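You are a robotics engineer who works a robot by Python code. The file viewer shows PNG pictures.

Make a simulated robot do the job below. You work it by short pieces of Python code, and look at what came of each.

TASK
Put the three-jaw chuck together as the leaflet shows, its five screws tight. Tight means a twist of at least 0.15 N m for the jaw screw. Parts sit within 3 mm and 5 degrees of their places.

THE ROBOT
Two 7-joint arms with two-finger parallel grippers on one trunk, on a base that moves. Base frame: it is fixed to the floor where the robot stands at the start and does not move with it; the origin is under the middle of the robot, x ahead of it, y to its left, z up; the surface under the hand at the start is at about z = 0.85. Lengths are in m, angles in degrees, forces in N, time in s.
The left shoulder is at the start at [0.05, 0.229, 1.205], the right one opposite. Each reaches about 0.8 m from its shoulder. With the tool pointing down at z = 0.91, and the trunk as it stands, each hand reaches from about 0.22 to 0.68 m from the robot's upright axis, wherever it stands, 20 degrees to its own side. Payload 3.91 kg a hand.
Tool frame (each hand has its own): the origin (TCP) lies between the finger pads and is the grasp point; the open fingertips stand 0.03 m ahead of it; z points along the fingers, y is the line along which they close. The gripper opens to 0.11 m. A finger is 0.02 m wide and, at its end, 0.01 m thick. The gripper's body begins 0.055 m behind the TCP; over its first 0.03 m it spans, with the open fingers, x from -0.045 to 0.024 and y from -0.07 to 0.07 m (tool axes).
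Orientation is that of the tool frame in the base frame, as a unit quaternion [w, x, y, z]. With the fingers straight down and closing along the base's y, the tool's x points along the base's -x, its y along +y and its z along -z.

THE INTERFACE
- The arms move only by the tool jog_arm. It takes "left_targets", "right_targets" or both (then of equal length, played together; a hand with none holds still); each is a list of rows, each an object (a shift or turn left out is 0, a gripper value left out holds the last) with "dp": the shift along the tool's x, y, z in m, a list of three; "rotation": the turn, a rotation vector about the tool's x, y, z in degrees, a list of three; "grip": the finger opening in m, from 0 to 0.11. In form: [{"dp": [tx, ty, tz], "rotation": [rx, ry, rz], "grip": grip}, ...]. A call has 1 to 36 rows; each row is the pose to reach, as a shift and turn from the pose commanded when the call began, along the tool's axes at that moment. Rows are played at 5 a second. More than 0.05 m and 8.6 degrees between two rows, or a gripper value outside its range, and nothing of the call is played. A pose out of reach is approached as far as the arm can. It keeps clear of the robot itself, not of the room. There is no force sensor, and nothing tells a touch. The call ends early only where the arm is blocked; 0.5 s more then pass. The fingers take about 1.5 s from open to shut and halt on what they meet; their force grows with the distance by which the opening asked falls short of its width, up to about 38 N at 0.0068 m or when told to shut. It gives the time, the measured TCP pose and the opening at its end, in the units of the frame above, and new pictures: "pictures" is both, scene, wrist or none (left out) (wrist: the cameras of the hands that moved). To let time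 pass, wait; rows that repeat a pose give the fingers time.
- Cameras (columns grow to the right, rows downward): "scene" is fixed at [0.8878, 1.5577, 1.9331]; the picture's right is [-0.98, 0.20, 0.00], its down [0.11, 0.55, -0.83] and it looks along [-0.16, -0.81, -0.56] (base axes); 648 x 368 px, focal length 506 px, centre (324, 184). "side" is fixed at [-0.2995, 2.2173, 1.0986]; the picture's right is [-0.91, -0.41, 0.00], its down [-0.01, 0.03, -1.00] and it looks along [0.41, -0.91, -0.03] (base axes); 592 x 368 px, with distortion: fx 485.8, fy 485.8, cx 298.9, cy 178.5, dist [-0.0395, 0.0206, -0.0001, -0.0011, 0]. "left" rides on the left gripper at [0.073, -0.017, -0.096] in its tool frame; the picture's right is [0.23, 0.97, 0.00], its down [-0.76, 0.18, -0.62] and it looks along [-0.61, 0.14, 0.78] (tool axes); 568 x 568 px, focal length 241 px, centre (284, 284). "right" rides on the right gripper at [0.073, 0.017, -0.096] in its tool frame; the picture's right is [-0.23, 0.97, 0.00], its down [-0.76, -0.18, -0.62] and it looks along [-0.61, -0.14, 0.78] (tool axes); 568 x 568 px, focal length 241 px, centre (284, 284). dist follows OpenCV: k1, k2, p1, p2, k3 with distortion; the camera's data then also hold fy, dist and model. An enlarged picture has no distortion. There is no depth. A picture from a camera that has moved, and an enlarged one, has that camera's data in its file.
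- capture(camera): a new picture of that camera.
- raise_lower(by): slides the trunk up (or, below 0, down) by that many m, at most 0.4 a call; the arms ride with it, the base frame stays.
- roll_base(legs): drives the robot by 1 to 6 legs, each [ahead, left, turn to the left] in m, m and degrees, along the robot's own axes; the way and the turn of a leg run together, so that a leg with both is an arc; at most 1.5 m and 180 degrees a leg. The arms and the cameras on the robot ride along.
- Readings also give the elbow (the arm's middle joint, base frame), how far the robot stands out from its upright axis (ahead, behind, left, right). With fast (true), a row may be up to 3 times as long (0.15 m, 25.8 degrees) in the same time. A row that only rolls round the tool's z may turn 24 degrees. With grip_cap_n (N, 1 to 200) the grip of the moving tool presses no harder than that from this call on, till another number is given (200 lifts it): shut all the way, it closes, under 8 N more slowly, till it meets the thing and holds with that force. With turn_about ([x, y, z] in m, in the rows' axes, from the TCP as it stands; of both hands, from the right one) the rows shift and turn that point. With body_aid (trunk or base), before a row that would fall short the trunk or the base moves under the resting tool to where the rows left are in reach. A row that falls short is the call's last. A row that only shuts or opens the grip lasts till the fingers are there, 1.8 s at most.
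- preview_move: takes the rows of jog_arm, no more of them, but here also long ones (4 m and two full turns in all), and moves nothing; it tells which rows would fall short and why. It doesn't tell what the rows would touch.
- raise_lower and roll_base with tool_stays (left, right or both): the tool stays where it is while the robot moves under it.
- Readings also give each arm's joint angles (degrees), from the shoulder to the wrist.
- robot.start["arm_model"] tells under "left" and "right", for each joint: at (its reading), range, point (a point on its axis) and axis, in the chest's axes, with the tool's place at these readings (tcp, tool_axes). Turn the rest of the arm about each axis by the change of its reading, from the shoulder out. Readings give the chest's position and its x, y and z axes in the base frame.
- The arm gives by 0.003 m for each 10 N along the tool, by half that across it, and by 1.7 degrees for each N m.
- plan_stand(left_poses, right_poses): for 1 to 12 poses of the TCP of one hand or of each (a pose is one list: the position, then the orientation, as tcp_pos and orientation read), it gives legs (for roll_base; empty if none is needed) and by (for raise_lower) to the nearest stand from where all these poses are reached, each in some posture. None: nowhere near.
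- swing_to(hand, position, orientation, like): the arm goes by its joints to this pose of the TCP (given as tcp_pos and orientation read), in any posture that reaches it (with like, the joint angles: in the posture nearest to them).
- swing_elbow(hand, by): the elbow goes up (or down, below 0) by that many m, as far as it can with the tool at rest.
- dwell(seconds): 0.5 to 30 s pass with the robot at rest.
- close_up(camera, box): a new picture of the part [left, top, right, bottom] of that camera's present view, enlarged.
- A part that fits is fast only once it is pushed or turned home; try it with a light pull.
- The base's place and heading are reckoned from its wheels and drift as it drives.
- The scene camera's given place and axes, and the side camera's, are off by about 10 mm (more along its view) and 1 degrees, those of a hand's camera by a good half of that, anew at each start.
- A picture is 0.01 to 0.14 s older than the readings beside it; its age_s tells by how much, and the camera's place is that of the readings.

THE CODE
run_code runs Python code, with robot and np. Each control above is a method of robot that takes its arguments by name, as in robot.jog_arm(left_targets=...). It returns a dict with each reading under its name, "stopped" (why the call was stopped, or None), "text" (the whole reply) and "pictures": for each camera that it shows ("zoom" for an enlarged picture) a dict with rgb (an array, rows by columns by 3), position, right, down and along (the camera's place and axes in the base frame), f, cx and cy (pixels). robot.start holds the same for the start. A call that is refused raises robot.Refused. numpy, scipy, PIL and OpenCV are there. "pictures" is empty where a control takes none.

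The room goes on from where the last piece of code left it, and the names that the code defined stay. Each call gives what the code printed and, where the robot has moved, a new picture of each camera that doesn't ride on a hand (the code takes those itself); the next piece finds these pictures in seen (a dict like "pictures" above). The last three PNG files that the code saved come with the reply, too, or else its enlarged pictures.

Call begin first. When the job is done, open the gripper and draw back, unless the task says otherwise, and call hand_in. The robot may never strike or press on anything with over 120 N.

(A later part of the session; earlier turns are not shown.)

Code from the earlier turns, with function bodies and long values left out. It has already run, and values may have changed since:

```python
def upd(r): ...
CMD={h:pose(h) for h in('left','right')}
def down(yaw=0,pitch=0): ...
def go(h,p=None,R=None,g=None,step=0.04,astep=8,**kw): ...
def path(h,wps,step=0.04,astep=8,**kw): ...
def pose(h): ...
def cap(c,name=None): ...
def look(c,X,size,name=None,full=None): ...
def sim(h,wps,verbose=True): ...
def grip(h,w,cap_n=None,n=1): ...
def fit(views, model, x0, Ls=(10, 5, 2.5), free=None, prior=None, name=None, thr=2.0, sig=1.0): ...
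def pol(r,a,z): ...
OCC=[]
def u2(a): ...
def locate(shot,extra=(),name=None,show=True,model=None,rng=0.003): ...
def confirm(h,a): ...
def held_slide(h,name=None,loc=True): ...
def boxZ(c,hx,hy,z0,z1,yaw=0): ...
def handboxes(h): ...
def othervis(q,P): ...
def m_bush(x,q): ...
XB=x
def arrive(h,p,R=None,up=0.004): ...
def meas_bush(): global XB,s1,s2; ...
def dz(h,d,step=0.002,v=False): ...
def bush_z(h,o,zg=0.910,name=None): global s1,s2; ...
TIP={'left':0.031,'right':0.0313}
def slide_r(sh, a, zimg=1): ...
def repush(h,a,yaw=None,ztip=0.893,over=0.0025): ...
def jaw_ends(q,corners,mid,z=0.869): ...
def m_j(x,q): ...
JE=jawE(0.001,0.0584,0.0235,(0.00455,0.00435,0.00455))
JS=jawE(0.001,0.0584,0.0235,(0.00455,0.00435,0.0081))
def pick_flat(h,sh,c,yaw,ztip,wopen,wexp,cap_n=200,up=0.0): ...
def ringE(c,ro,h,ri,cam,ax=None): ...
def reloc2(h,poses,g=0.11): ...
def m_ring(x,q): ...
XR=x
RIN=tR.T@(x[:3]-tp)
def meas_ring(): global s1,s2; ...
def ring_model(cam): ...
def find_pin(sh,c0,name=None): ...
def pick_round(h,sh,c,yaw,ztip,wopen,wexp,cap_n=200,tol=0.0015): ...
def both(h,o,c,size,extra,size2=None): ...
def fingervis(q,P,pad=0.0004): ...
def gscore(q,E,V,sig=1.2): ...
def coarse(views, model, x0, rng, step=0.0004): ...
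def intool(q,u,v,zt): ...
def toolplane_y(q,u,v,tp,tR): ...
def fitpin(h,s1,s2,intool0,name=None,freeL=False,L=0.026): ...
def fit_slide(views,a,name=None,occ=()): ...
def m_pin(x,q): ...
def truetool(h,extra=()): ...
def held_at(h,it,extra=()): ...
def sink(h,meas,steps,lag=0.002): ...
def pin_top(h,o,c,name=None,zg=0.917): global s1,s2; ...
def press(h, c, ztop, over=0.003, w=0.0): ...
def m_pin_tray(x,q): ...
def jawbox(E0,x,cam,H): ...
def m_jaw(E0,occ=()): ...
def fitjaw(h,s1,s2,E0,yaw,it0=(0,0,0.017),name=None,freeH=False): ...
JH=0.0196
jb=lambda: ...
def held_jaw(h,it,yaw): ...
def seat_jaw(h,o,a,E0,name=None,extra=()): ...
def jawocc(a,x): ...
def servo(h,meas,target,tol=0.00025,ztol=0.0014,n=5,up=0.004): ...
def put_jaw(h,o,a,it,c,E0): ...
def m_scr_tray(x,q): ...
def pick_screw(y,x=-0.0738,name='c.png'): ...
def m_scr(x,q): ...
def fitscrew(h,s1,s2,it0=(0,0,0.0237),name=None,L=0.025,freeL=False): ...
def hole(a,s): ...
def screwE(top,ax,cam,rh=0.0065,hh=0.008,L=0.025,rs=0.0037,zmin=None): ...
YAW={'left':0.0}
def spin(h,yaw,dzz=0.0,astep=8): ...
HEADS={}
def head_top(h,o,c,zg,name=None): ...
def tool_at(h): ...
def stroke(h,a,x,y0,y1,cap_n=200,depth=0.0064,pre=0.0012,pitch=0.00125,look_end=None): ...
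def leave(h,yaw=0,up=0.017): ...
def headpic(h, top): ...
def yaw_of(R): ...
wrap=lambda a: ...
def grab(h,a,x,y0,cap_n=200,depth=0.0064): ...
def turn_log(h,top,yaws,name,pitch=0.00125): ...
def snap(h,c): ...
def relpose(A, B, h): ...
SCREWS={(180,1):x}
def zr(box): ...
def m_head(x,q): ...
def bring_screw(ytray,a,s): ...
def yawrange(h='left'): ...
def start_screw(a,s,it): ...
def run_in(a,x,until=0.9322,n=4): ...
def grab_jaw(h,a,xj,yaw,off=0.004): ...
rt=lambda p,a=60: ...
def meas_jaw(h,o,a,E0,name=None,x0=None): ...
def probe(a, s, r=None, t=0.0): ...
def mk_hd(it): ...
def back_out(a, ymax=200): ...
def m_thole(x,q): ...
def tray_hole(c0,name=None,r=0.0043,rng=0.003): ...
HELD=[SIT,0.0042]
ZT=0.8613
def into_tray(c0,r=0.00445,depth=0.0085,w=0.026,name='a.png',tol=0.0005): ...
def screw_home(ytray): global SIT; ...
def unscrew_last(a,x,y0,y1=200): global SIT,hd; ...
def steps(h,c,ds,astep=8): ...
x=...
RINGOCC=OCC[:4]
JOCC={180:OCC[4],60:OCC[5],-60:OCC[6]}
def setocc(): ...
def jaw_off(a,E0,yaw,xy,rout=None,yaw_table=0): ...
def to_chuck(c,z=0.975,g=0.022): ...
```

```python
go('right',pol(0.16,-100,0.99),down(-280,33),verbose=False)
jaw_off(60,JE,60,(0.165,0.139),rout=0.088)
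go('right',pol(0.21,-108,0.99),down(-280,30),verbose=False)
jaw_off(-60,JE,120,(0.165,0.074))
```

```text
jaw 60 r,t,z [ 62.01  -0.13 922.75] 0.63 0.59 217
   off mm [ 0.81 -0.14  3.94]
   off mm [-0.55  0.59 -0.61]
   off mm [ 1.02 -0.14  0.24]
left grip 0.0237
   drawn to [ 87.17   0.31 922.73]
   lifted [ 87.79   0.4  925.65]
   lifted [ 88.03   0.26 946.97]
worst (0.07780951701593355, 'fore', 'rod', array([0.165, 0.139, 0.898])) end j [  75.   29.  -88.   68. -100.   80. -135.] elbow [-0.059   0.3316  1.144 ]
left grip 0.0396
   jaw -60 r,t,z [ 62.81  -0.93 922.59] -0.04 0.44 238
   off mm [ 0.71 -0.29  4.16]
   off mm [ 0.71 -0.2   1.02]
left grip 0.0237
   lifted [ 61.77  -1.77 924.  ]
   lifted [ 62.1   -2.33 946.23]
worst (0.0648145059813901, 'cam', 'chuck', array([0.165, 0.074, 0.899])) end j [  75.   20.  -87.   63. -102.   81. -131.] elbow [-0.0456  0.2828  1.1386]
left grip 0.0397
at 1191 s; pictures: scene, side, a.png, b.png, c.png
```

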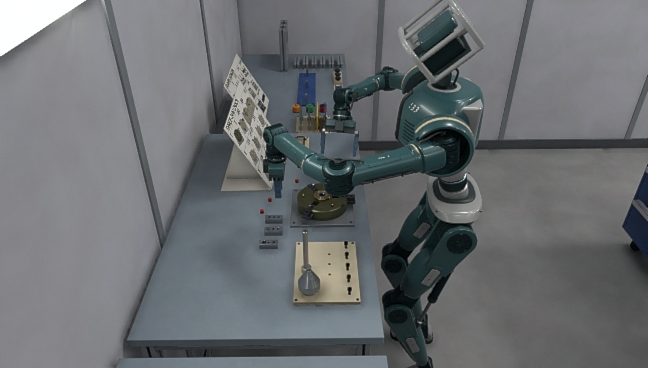

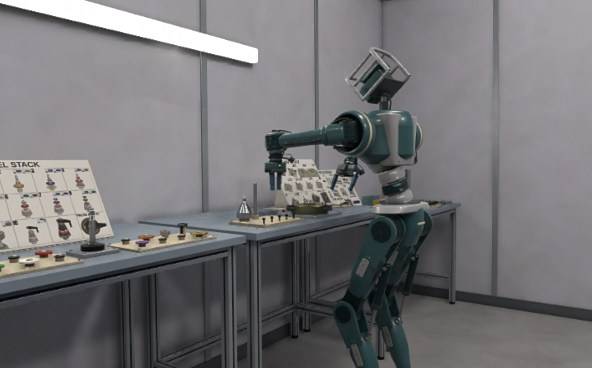

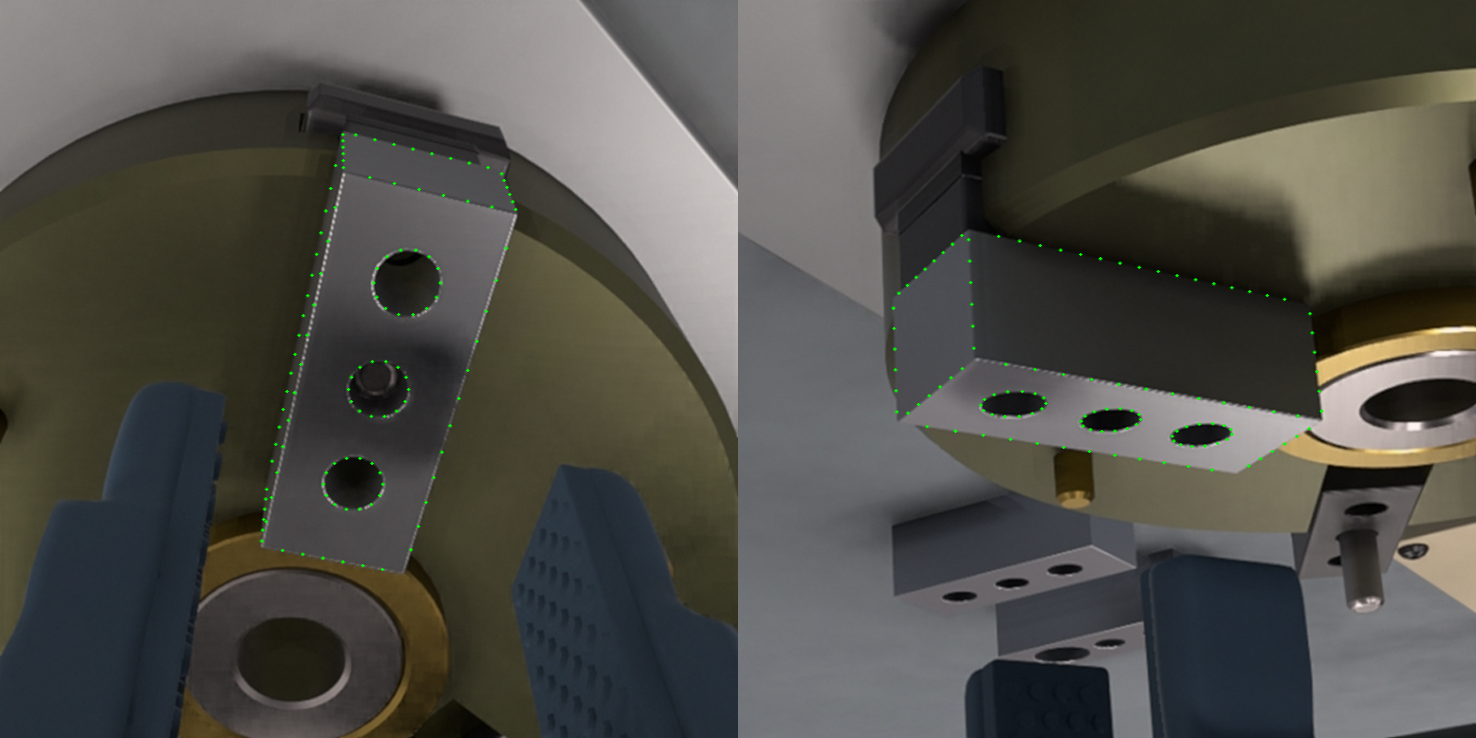

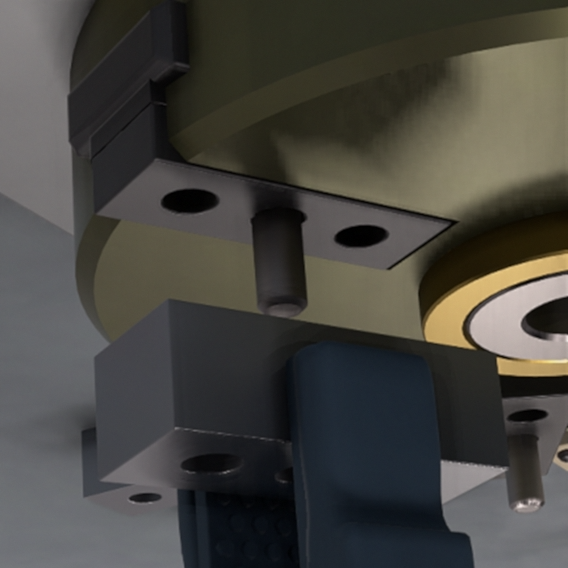

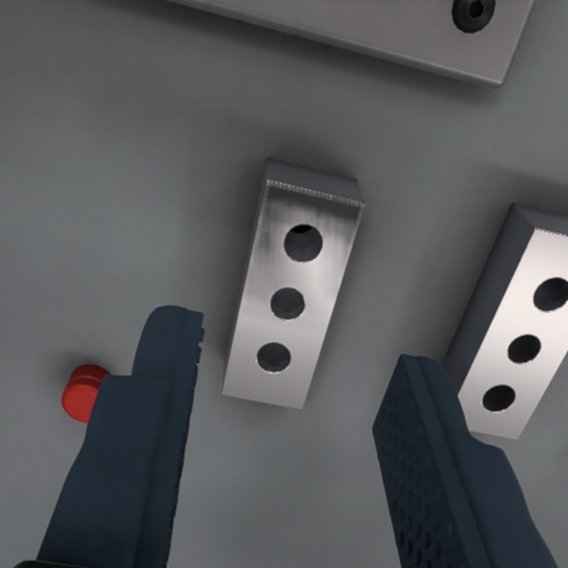

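```python
def pin_out(a,r,ytray):
    c=pol(r,a,0.919); spin('left',0,astep=20); to_chuck(c,0.964,0.03)
    x=pin_top('left','right',c,'d.png',zg=0.919); assert abs(x[2]-0.919)<0.0012
    tgt=np.array([x[0],x[1],0.9062+TIP['left']]); ta=tool_at('left')
    go('left',CMD['left'][0]+tgt+[0,0,0.004]-ta(),None,g=0.022,step=0.006,verbose=False,chk=False); dz('left',-0.004)
    servo('left',ta,tgt,tol=0.0008,ztol=0.001,n=3); w=grip('left',0,200,3); assert 0.005<w<0.008
    t0=ta(); dz('left',0.0035); t1=ta(); print('   light pull moved',round((t1[2]-t0[2])*1000,2))
    if t1[2]-t0[2]<0.0015:
        dz('left',-0.0035); grip('left',0.03,None,2); dz('left',0.03,0.01); return False
    dz('left',0.016,0.004)
    s1,s2=both('left','right',pose('left')[0]-[0,0,0.037],0.075,[]); xp,it=fitpin('left',s1,s2,[0,0,t0[2]-(x[2]-0.0265)],'c.png',L=0.0265)
    HELD[:]=[it,0.0042]; go('left',CMD['left'][0]*[1,1,0]+[0,0,1.0],None,step=0.02,verbose=False)
    wp=[([-0.05,0.17,1.0],down(0)),([-0.035,ytray,0.99],down(0)),([-0.0198,ytray,ZT+it[2]+0.014],down(0))]; w=sim('left',wp); assert w[0]>0.012
    path('left',wp,step=0.03,verbose=False)
    into_tray([-0.0198,ytray],r=0.0044,depth=0.008,w=0.024,tol=0.0006); look('left',[-0.02,ytray,0.872],0.06,'b.png'); return True
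print(pin_out(-60,0.0626,0.3497))
```

```text
pin top [ 31.34 -54.43 918.89] [ 0.1 -0.5] 0.68 108
   off mm [-0.45  0.74 -0.63]
   off mm [-0.34 -0.3  -0.07]
left grip 0.0064
   light pull moved 2.09
   pin [ 31.52 -54.46 911.47] [-0.3 -0.5] 26.5 0.24 38 in tool [-0.42  0.09 44.25]
worst (0.01974646378755901, 'body', 'rod', array([-0.02,  0.35,  0.92])) end j [  71.   82.  -90.  115. -101.   74. -140.] elbow [-0.2539  0.5179  1.1949]
   hole [-19.17 350.02] 0.33 23 tip [-19.86 349.87 874.76]
   hole [-19.56 350.2 ] 0.4 19 tip [-18.72 350.35 868.71]
   off mm [0.83 0.15 3.41]
   hole [-18.85 350.8 ] 0.2 9 tip [-19.02 350.71 864.41]
   off mm [-0.17 -0.08 -0.89]
   lag 3.5
Traceback (most recent call last):
  File "code193", line 16, in <module>
    print(pin_out(-60,0.0626,0.3497))
          ~~~~~~~^^^^^^^^^^^^^^^^^^^
  File "code193", line 15, in pin_out
    into_tray([-0.0198,ytray],r=0.0044,depth=0.008,w=0.024,tol=0.0006); look('left',[-0.02,ytray,0.872],0.06,'b.png'); return True
    ~~~~~~~~~^^^^^^^^^^^^^^^^^^^^^^^^^^^^^^^^^^^^^^^^^^^^^^^^^^^^^^^^^
  File "code187", line 10, in into_tray
    dz('left',-(tipz-ZT)-0.003); lag=(pose('left')[0][2]-z0)-(CMD['left'][0][2]-zc); print('   lag',round(lag*1000,1)); assert lag<0.0022
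                                                                                                                               ^^^^^^^^^^
AssertionError
at 1208 s; pictures: scene, side, d.png, c.png, a.png
```

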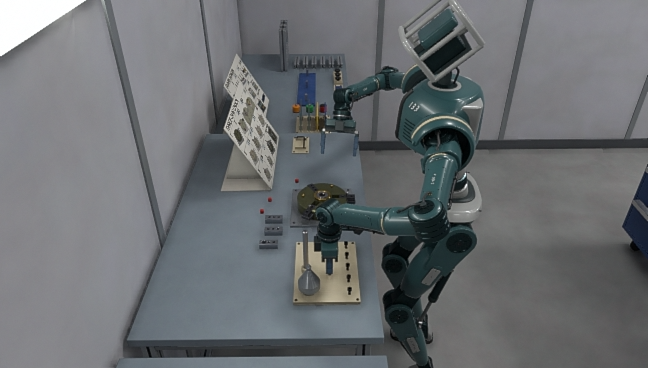

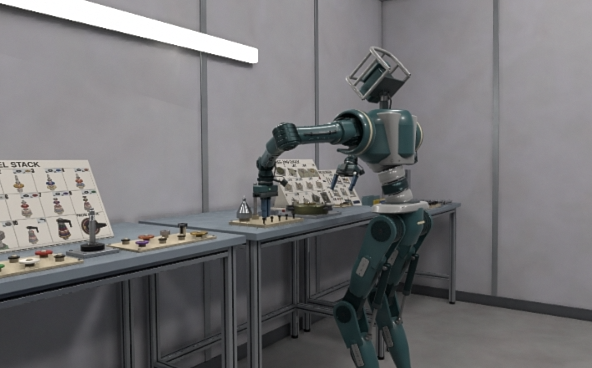

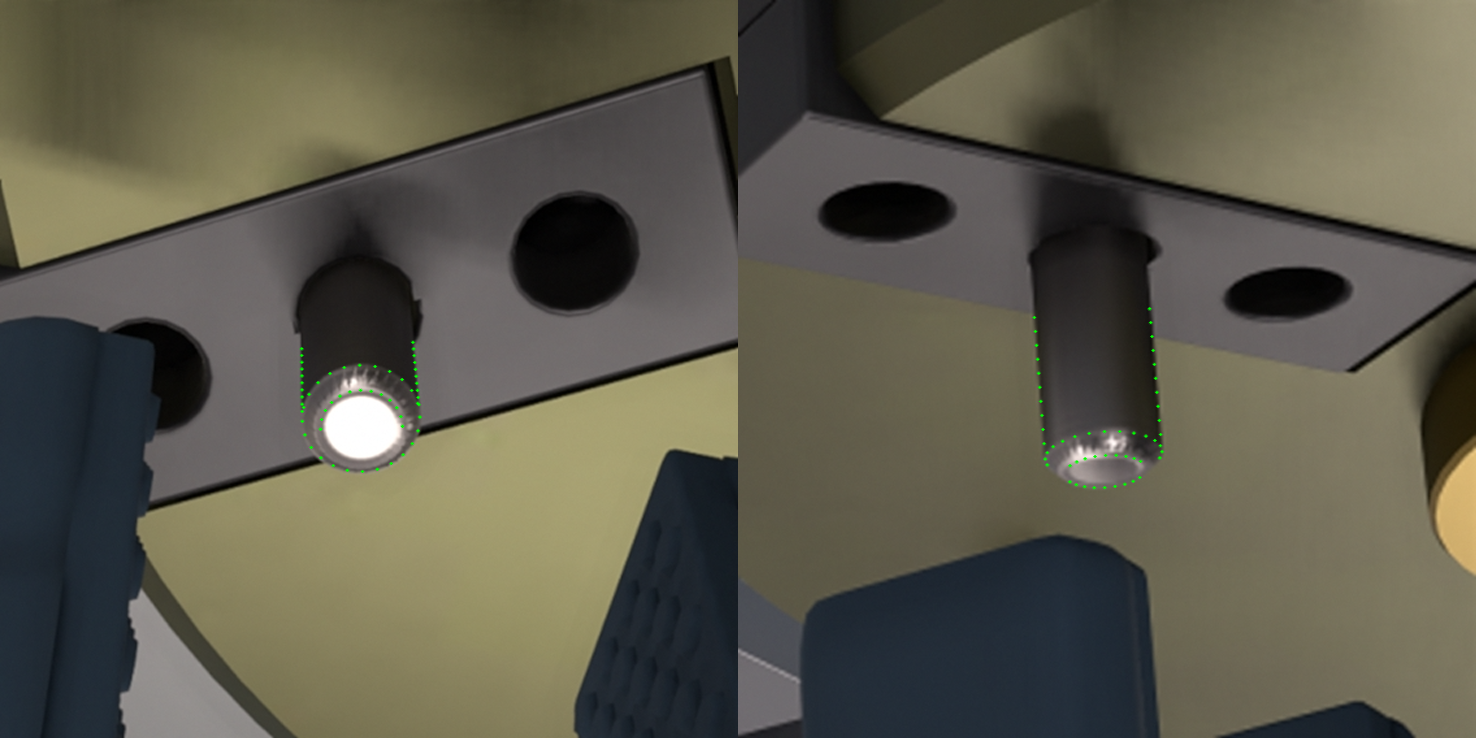

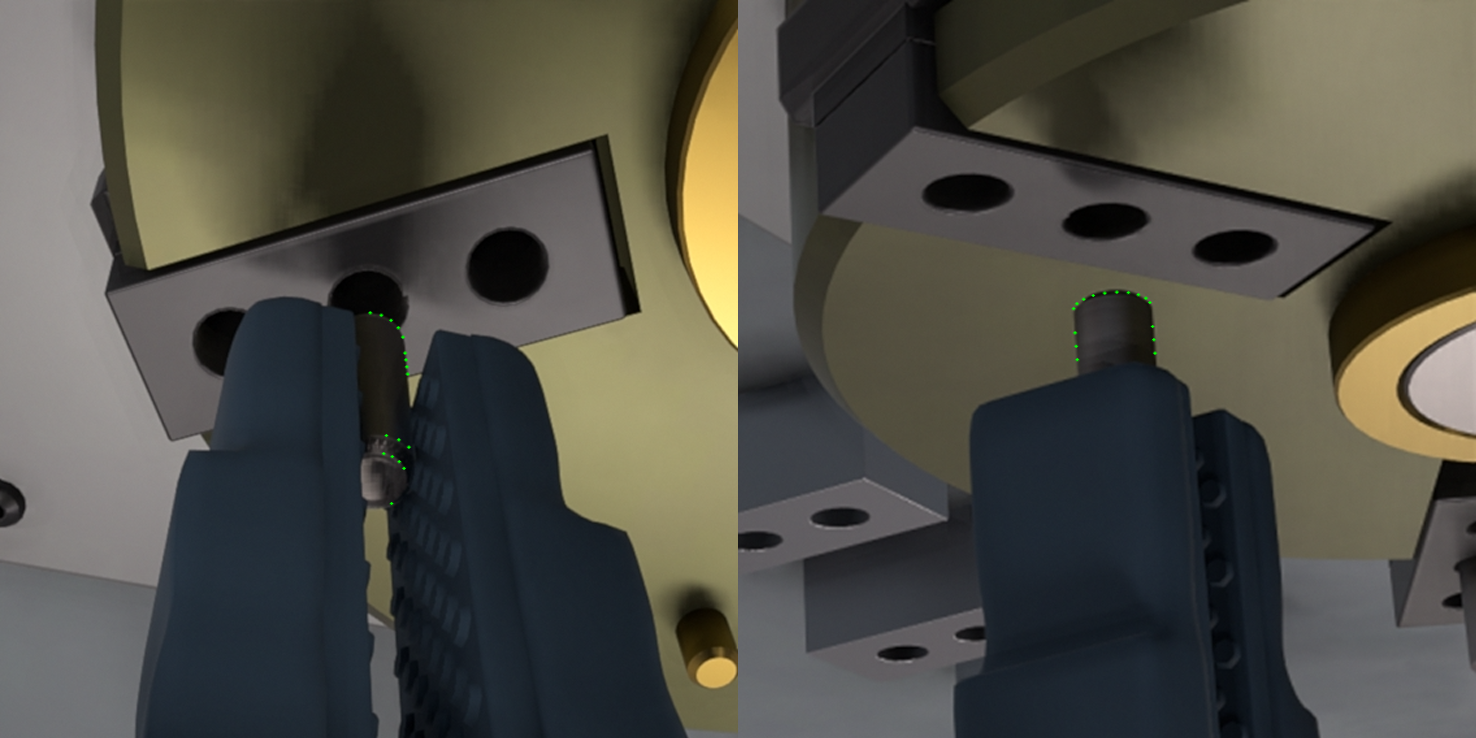

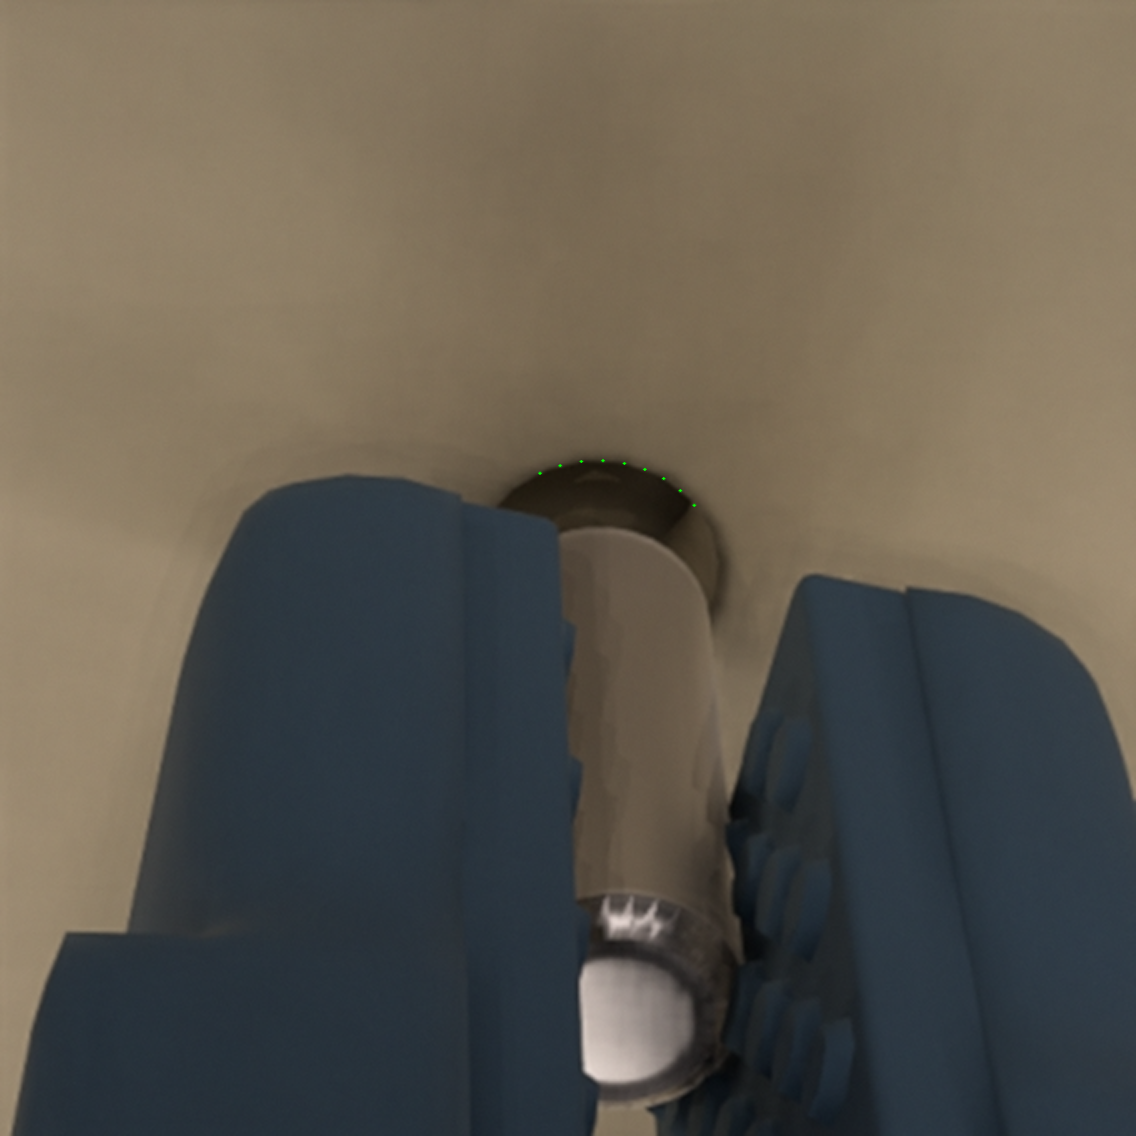

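```python
print(pose('left')[0],CMD['left'][0]); look('left',[-0.0195,0.35,ZT],0.04,'a.png'); look('side',[-0.0195,0.35,0.875],0.12,'b.png');
```

```text
[-0.0192  0.3481  0.906 ] [-0.0196  0.3498  0.9024]
at 1208 s; pictures: a.png, b.png
```

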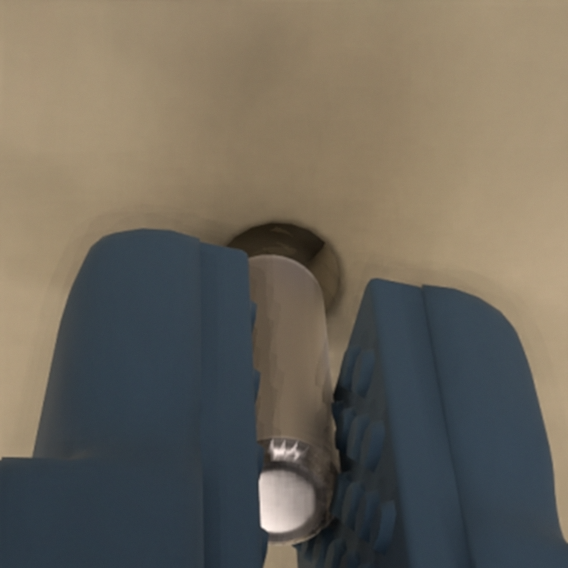

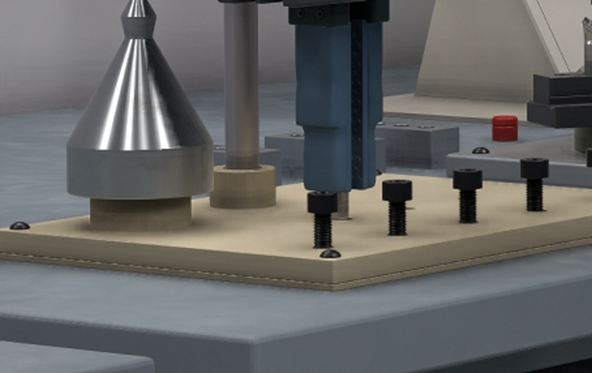

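```python
def into_tray2(c0,r=0.0044,depth=0.008,w=0.024):
    # the part stands at or in the hole's mouth under a light push: shift it until it enters
    c0=np.array([c0[0],c0[1],ZT])
    for k in range(6):
        tipz=pose('left')[0][2]-HELD[0][2]
        if tipz<ZT-0.0016: break
        c,tip=tray_hole(c0,'a.png',r,rng=0.0024); e=np.r_[(c-tip)[:2],0]; print('   off',np.round(-e*1000,2))
        zc=ZT+HELD[0][2]-0.0025; arrive('left',CMD['left'][0]*[1,1,0]+e+[0,0,zc],up=0.005)
    tipz=pose('left')[0][2]-HELD[0][2]; assert tipz<ZT-0.0016,tipz
    dz('left',ZT-depth+HELD[0][2]-CMD['left'][0][2]); tipz=pose('left')[0][2]-HELD[0][2]; print('   in by',round((ZT-tipz)*1000,1)); assert tipz<ZT-0.0055
    grip('left',w,None,2); dz('left',0.03,0.01)
into_tray2([-0.0195,0.350]); look('left',[-0.02,0.35,0.872],0.06,'b.png');
```

```text
hole [-20.1  349.42] 0.54 12 tip [-18.7  348.69 861.32]
   off [ 1.4  -0.73 -0.  ]
   in by 8.2
left grip 0.0246
at 1212 s; pictures: scene, side, a.png, b.png
```

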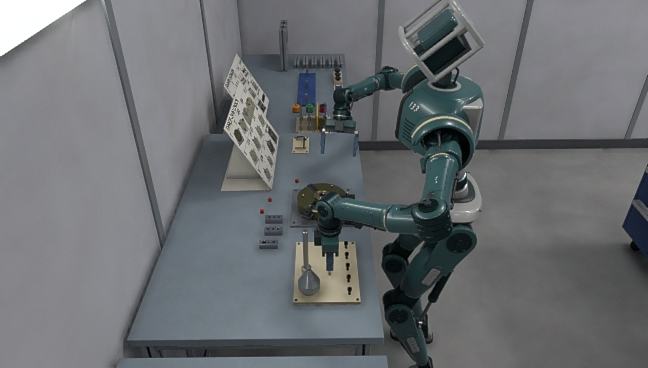

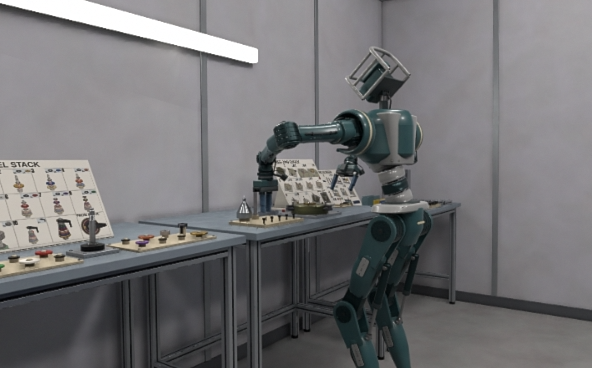

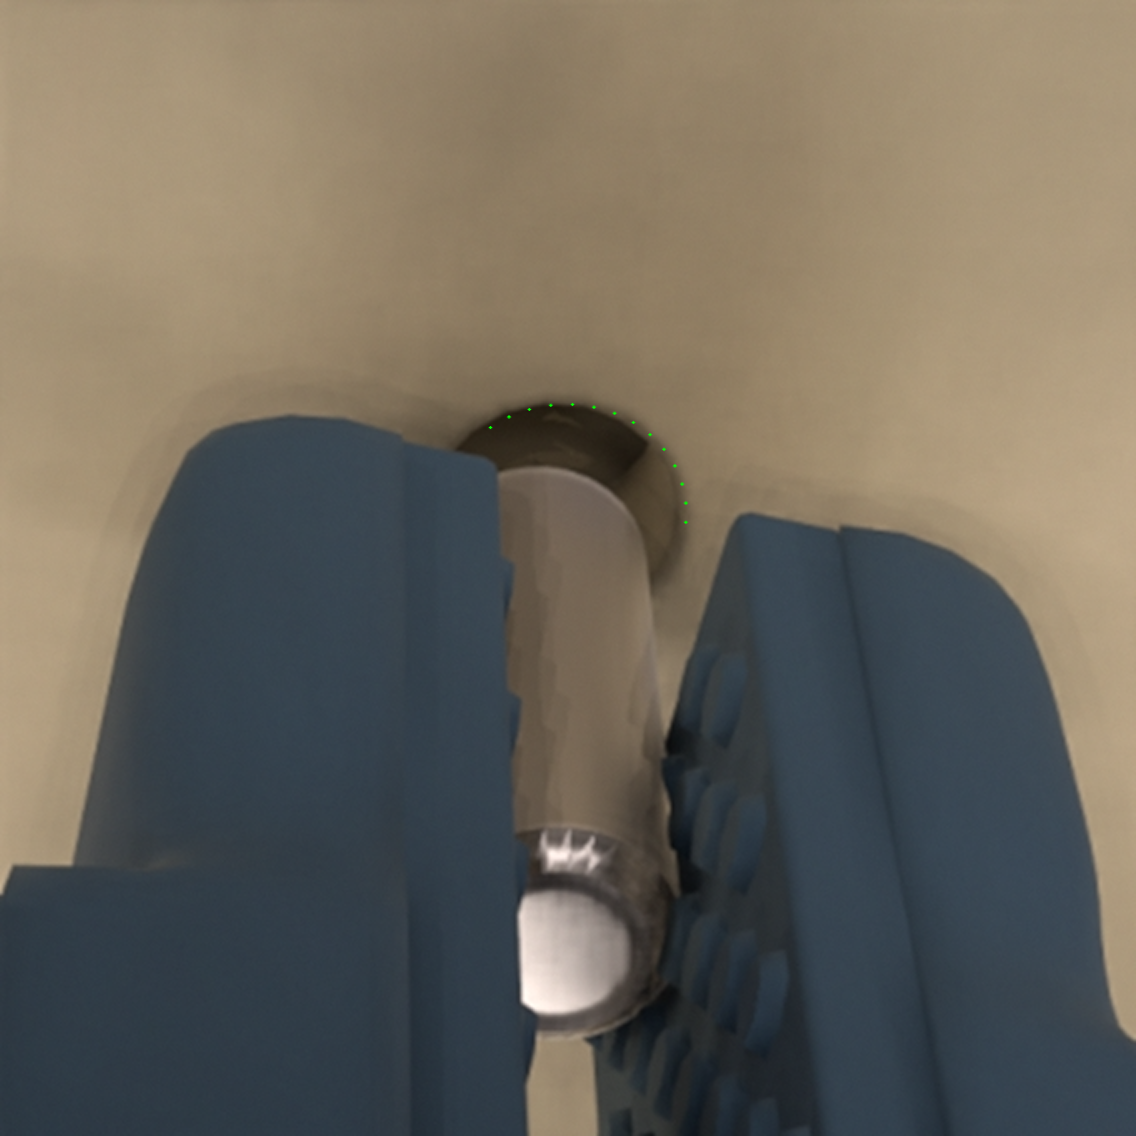

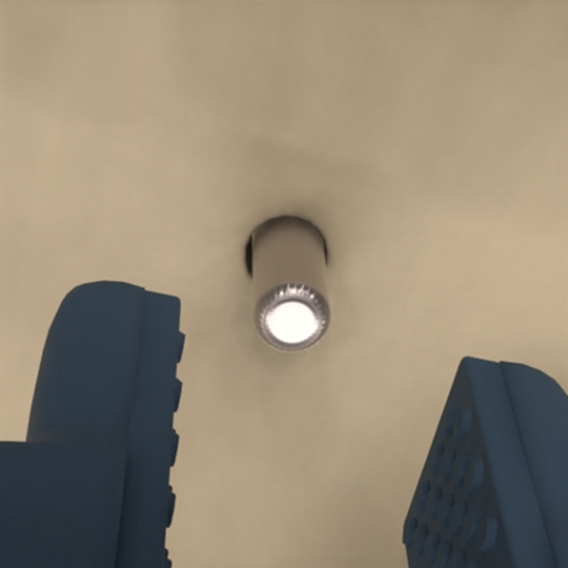

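```python
def into_tray(c0,r=0.00445,depth=0.0085,w=0.026,name='a.png',tol=0.0005):
    c0=np.array([c0[0],c0[1],ZT]); first=[True]
    def ms():
        c,tip=tray_hole(c0,name,r,rng=0.003 if first[0] else 0.0021); first[0]=False
        return tip-np.r_[(c-c0)[:2],0]
    go('left',CMD['left'][0]+c0+[0,0,0.006]-ms(),None,step=0.005,verbose=False,chk=False)
    servo('left',ms,c0+[0,0,0.004],tol=tol,ztol=0.002,n=6)
    dz('left',ZT+HELD[0][2]-0.0025-CMD['left'][0][2]); into_tray2(c0,r,depth,w)
go('right',pol(0.16,-100,0.99),down(-280,33),verbose=False)
print(pin_out(60,0.0875,0.3052))
go('right',pol(0.18,-110,0.985),down(80,30),verbose=False)
print(pin_out(180,0.0878,0.2605))
dz('left',0.04,0.02); cap('left','c.png');
```

```text
pin top [ 42.97  74.72 919.  ] [-0.1  0. ] 0.39 112
   off mm [-1.12  0.38  0.36]
   off mm [-1.55  0.39  0.02]
   off mm [0.43 0.17 0.1 ]
left grip 0.0067
   light pull moved 3.87
   pin [ 43.05  76.06 911.6 ] [-0.8  0.2] 26.5 0.35 41 in tool [ 0.38 -0.18 44.34]
worst (0.018322754791024597, 'body', 'rod', array([-0.02 ,  0.305,  0.92 ])) end j [  69.   76.  -88.  118. -103.   77. -132.] elbow [-0.229  0.508  1.184]
   hole [-18.56 305.06] 0.38 21 tip [-20.01 305.55 874.83]
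   hole [-19.06 304.14] 0.24 18 tip [-17.81 303.5  867.19]
   off mm [ 1.25 -0.64  1.89]
   hole [-19.21 305.01] 0.17 13 tip [-18.99 304.86 865.84]
   off mm [ 0.21 -0.15  0.54]
numpy/_core/fromnumeric.py:3860: RuntimeWarning: Mean of empty slice.
  return _methods._mean(a, axis=axis, dtype=dtype,
numpy/_core/_methods.py:144: RuntimeWarning: invalid value encountered in scalar divide
  ret = ret.dtype.type(ret / rcount)
   hole [-18.  305.5] nan 0 tip [-19.71 305.   861.94]
   off [-1.71 -0.5  -0.  ]
   hole [-18.85 305.19] 0.26 15 tip [-16.4  305.61 862.26]
   off [ 2.44  0.42 -0.  ]
   hole [-19.73 304.91] 0.17 5 tip [-19.52 305.12 860.25]
   off [ 0.22  0.2  -0.  ]
   in by 8.5
left grip 0.0245
True
   pin top [-87.03  -0.34 919.15] [-1.   1.5] 0.68 94
   off mm [-1.   -0.37  0.96]
   off mm [0.09 0.03 0.7 ]
left grip 0.0063
   light pull moved 3.33
   pin [-87.28  -0.2  911.71] [0.6 0.9] 26.5 0.42 39 in tool [ 0.3   0.01 44.7 ]
worst (0.04322336609534963, 'body', 'rod', array([-0.02,  0.26,  0.92])) end j [  70.   70.  -88.  120. -104.   79. -124.] elbow [-0.1991  0.4937  1.1724]
   hole [-19.11 259.91] 0.62 27 tip [-18.64 260.56 874.34]
   hole [-18.5  259.88] 0.21 14 tip [-18.86 260.5  867.3 ]
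   off mm [-0.36  0.62  2.  ]
   hole [-19.4 260.5] 0.16 14 tip [-19.86 260.02 866.61]
   off mm [-0.46 -0.48  1.31]
   hole [-19.22 260.01] 0.28 9 tip [-19.21 259.73 863.4 ]
   off mm [ 0.01 -0.28 -1.9 ]
   in by 9.2
left grip 0.0245
True
at 1259 s; pictures: scene, side, a.png, b.png, c.png
```

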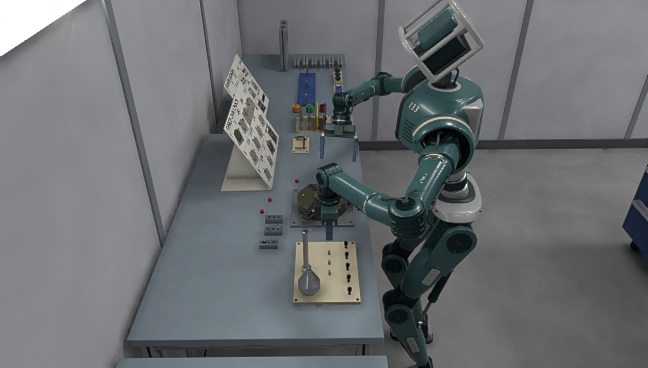

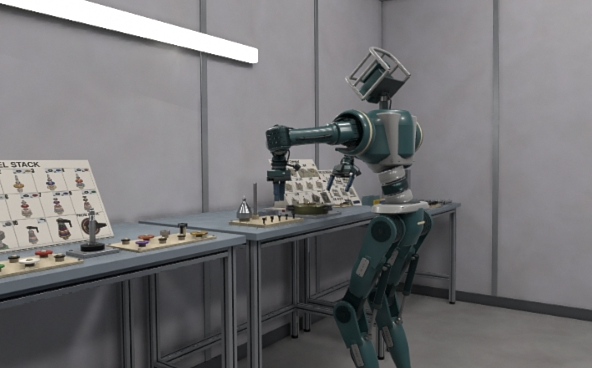

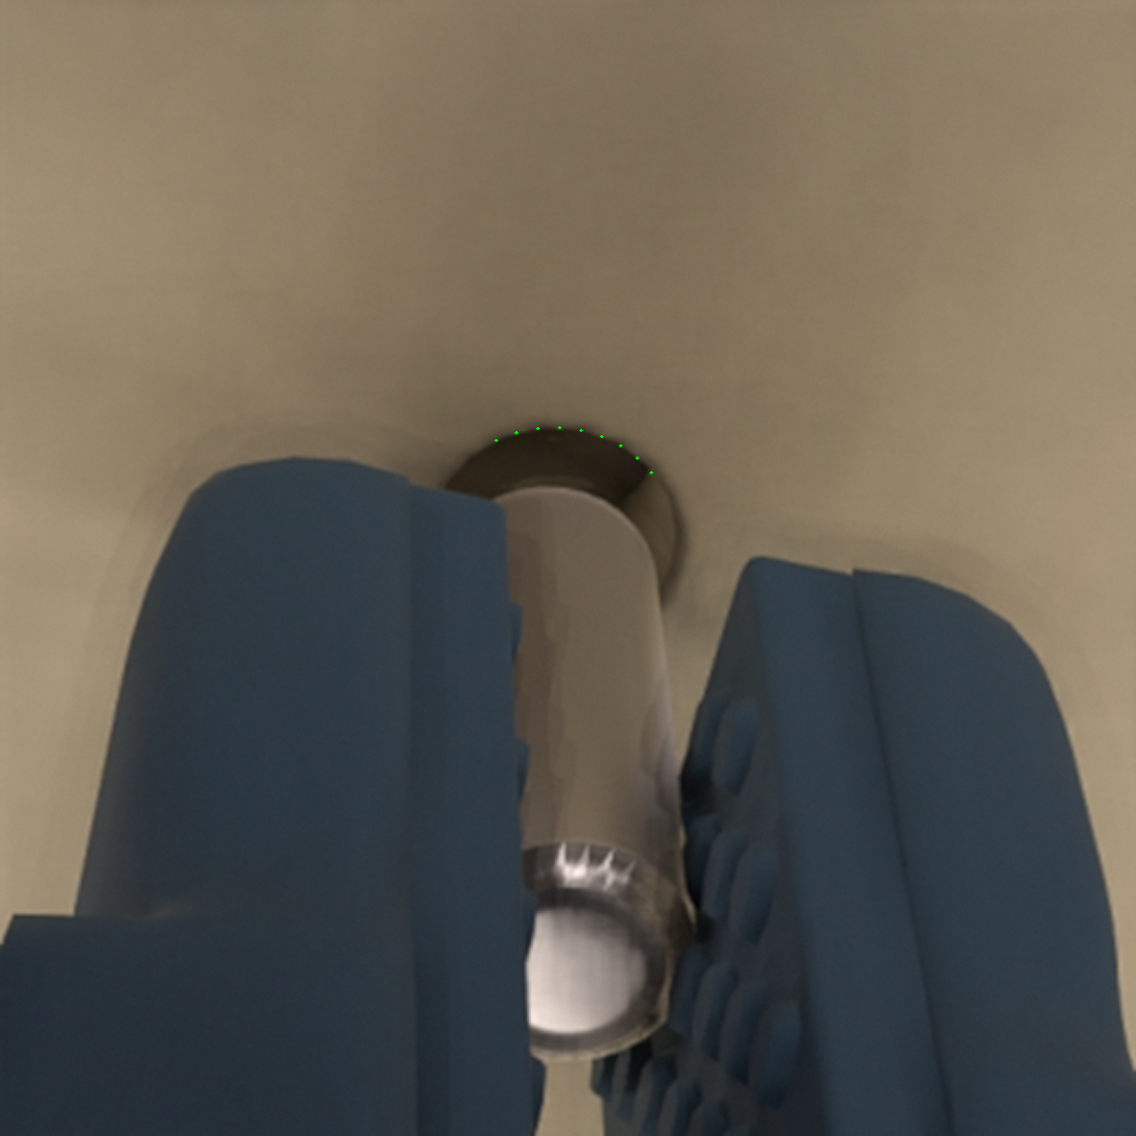

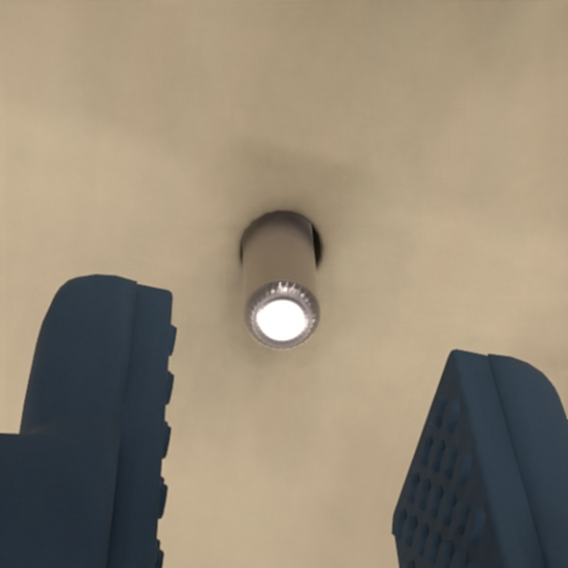

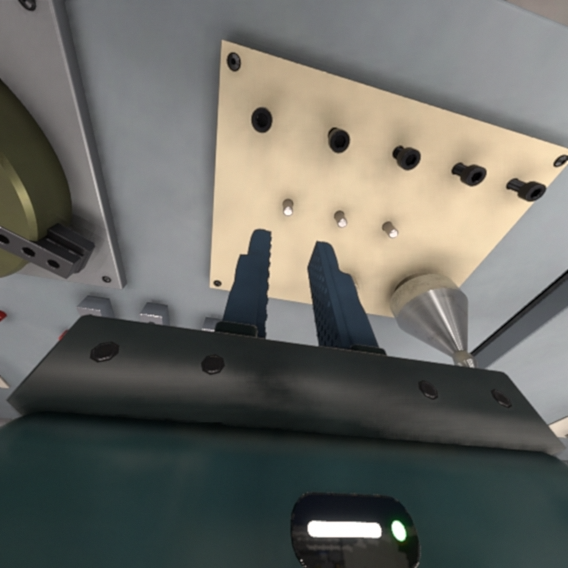

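```python
print('XB',np.round(XB*1000,2),'XR',np.round(XR*1000,2),'RIN',RIN)
go('right',pol(0.175,-100,0.985),down(-280,32),verbose=False)
to_chuck([0,0],0.975,0.075); spin('left',90,astep=20)
s1,s2=both('left','right',[0,0,0.908],0.085,[])
x0=coarse([s1[1],s2[1]],m_ring,np.r_[0,0,0.910,XR[3:6],0,0],(.0012,.0012,0))
xr,e,n=fit([s1[1],s2[1]],m_ring,x0,Ls=(5,3),free=[0,1,2],name='a.png'); print(np.round(xr*1000,2),e,n)
print(sim('left',[([-0.05,0.1,1.0],down(90)),([-0.1,0.156,0.97],down(90)),([-0.1,0.156,0.882],down(90))]))
print(sim('left',[([0.1,0.1,1.0],down(30)),([0.175,0.285,1.0],down(0)),([0.175,0.285,0.905],down(0))]))
```

```text
XB [  1.9    2.48 937.8   20.82  31.45  11.16 -99.59 183.66] XR [  -0.08    0.69  920.73   29.2     7.45   22.03  281.89 -217.87] RIN [-0.0007  0.      0.0257]
[ -0.43  -0.22 909.89  29.2    7.45  22.03   0.     0.  ] 0.2725457520472803 186
worst (0.05022815095169313, 'cam', 'chuck', array([-0.1  ,  0.156,  0.882])) end j [  59.   55.  -90.  131. -120.   83.   -7.] elbow [-0.1556  0.4478  1.1182]
(0.05022815095169313, 'cam', 'chuck', array([-0.1  ,  0.156,  0.882]))
worst (0.04830087421704656, 'cam', 'rod', array([0.175, 0.285, 0.905])) end j [  73.   44.  -84.   66.  -99.   80. -153.] elbow [-0.0971  0.4     1.151 ]
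(0.04830087421704656, 'cam', 'rod', array([0.175, 0.285, 0.905]))
at 1264 s; pictures: scene, side, a.png
```

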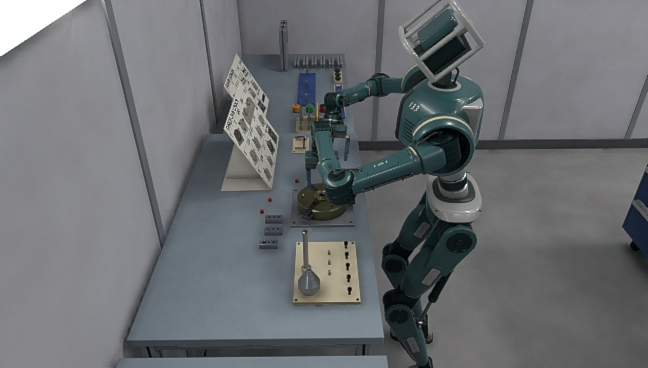

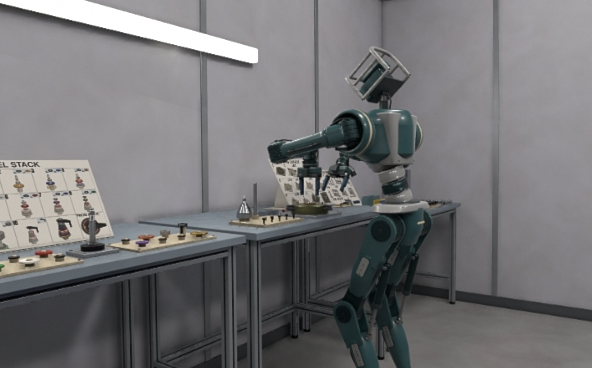

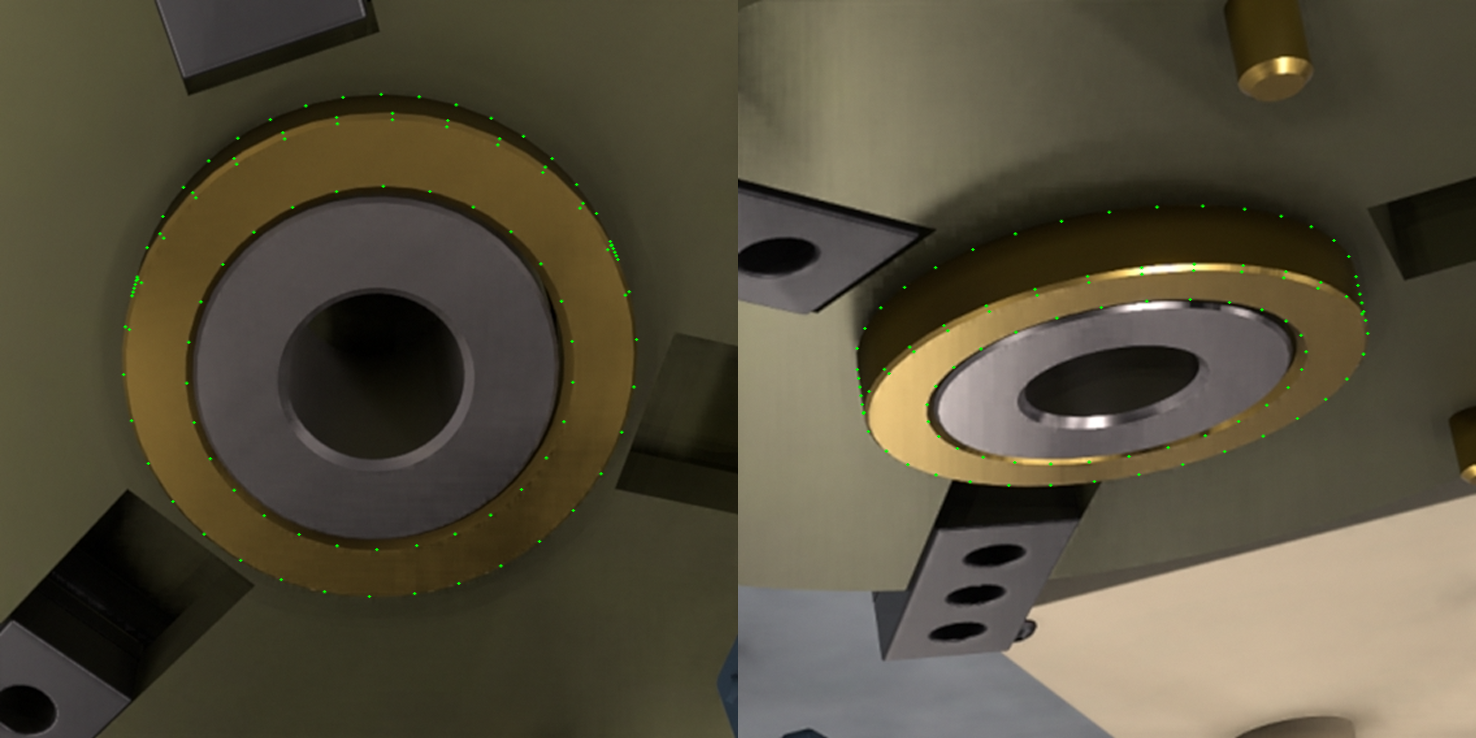

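```python
ta=tool_at('left')
def grab_centre(c,ztip,wopen,wexp,tol=0.0015):
    tgt=np.array([c[0],c[1],ztip+TIP['left']])
    go('left',CMD['left'][0]+tgt+[0,0,0.012]-ta(),None,g=wopen,step=0.01,verbose=False,chk=False)
    go('left',CMD['left'][0]+tgt+[0,0,0.003]-ta(),None,step=0.004,verbose=False,chk=False)
    servo('left',ta,tgt,tol=0.0007,ztol=0.0007,n=5,up=0.003); w=grip('left',0,200,3); assert abs(w-wexp)<tol,w
    return ta()
t0=grab_centre(xr,0.9040,0.072,0.0578); dz('left',0.003); print(np.round((ta()-t0)*1000,2)); dz('left',0.012,0.003); print(np.round((ta()-t0)*1000,2))
RINGOCC=[]; setocc(); zt=0.8495+(t0[2]-0.9022)
path('left',[([0,0,0.98],down(90)),([-0.1,0.156,0.98],down(90)),([-0.1,0.156,zt+0.012],down(90))],step=0.025)
go('left',[-0.1,0.156,zt+0.0012],None,step=0.003,verbose=False); grip('left',0.072,None,2); dz('left',0.04,0.012); look('left',[-0.1,0.156,0.855],0.13,'a.png')
to_chuck([0,0],0.965,0.056)
s1,s2=both('left','right',[0,0,0.908],0.075,[boxZ([0,0],.018,.018,.902,.910)])
x0=coarse([s1[1],s2[1]],m_bush,np.r_[0,0,0.910,XB[3:6],0,0],(.0012,.0012,0))
xb,e,n=fit([s1[1],s2[1]],m_bush,x0,Ls=(5,3),free=[0,1,2],name='b.png'); print(np.round(xb*1000,2),e,n)
t0=grab_centre(xb,0.9038,0.056,0.0412); dz('left',0.003); print('light pull',np.round((ta()-t0)*1000,2))
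```

```text
off mm [1.13 0.93 2.61]
   off mm [0.28 0.22 0.04]
left grip 0.0576
[-0.1  -0.1   2.84]
[ 0.02  0.57 14.39]
left t 1274.0 p [-0.0999  0.1576  0.8928] err mm [ 0.1  1.6 -1. ] rot [ 0.  0. -0.] g 0.0576 j [58.9, 55.6, -87.8, 132.2, -118.8, 84.6, -7.6]
left grip 0.0717
[ -0.14   0.04 909.93  20.82  31.45  11.16   0.     0.  ] 0.2728114011213554 136
   off mm [-0.6  -0.27  2.1 ]
   off mm [-0.63  0.65  0.96]
   off mm [-0.54  0.57  0.42]
   off mm [ 0.32 -0.12 -0.02]
left grip 0.0412
light pull [ 0.24 -0.25  1.96]
at 1287 s; pictures: scene, side, a.png, b.png
```

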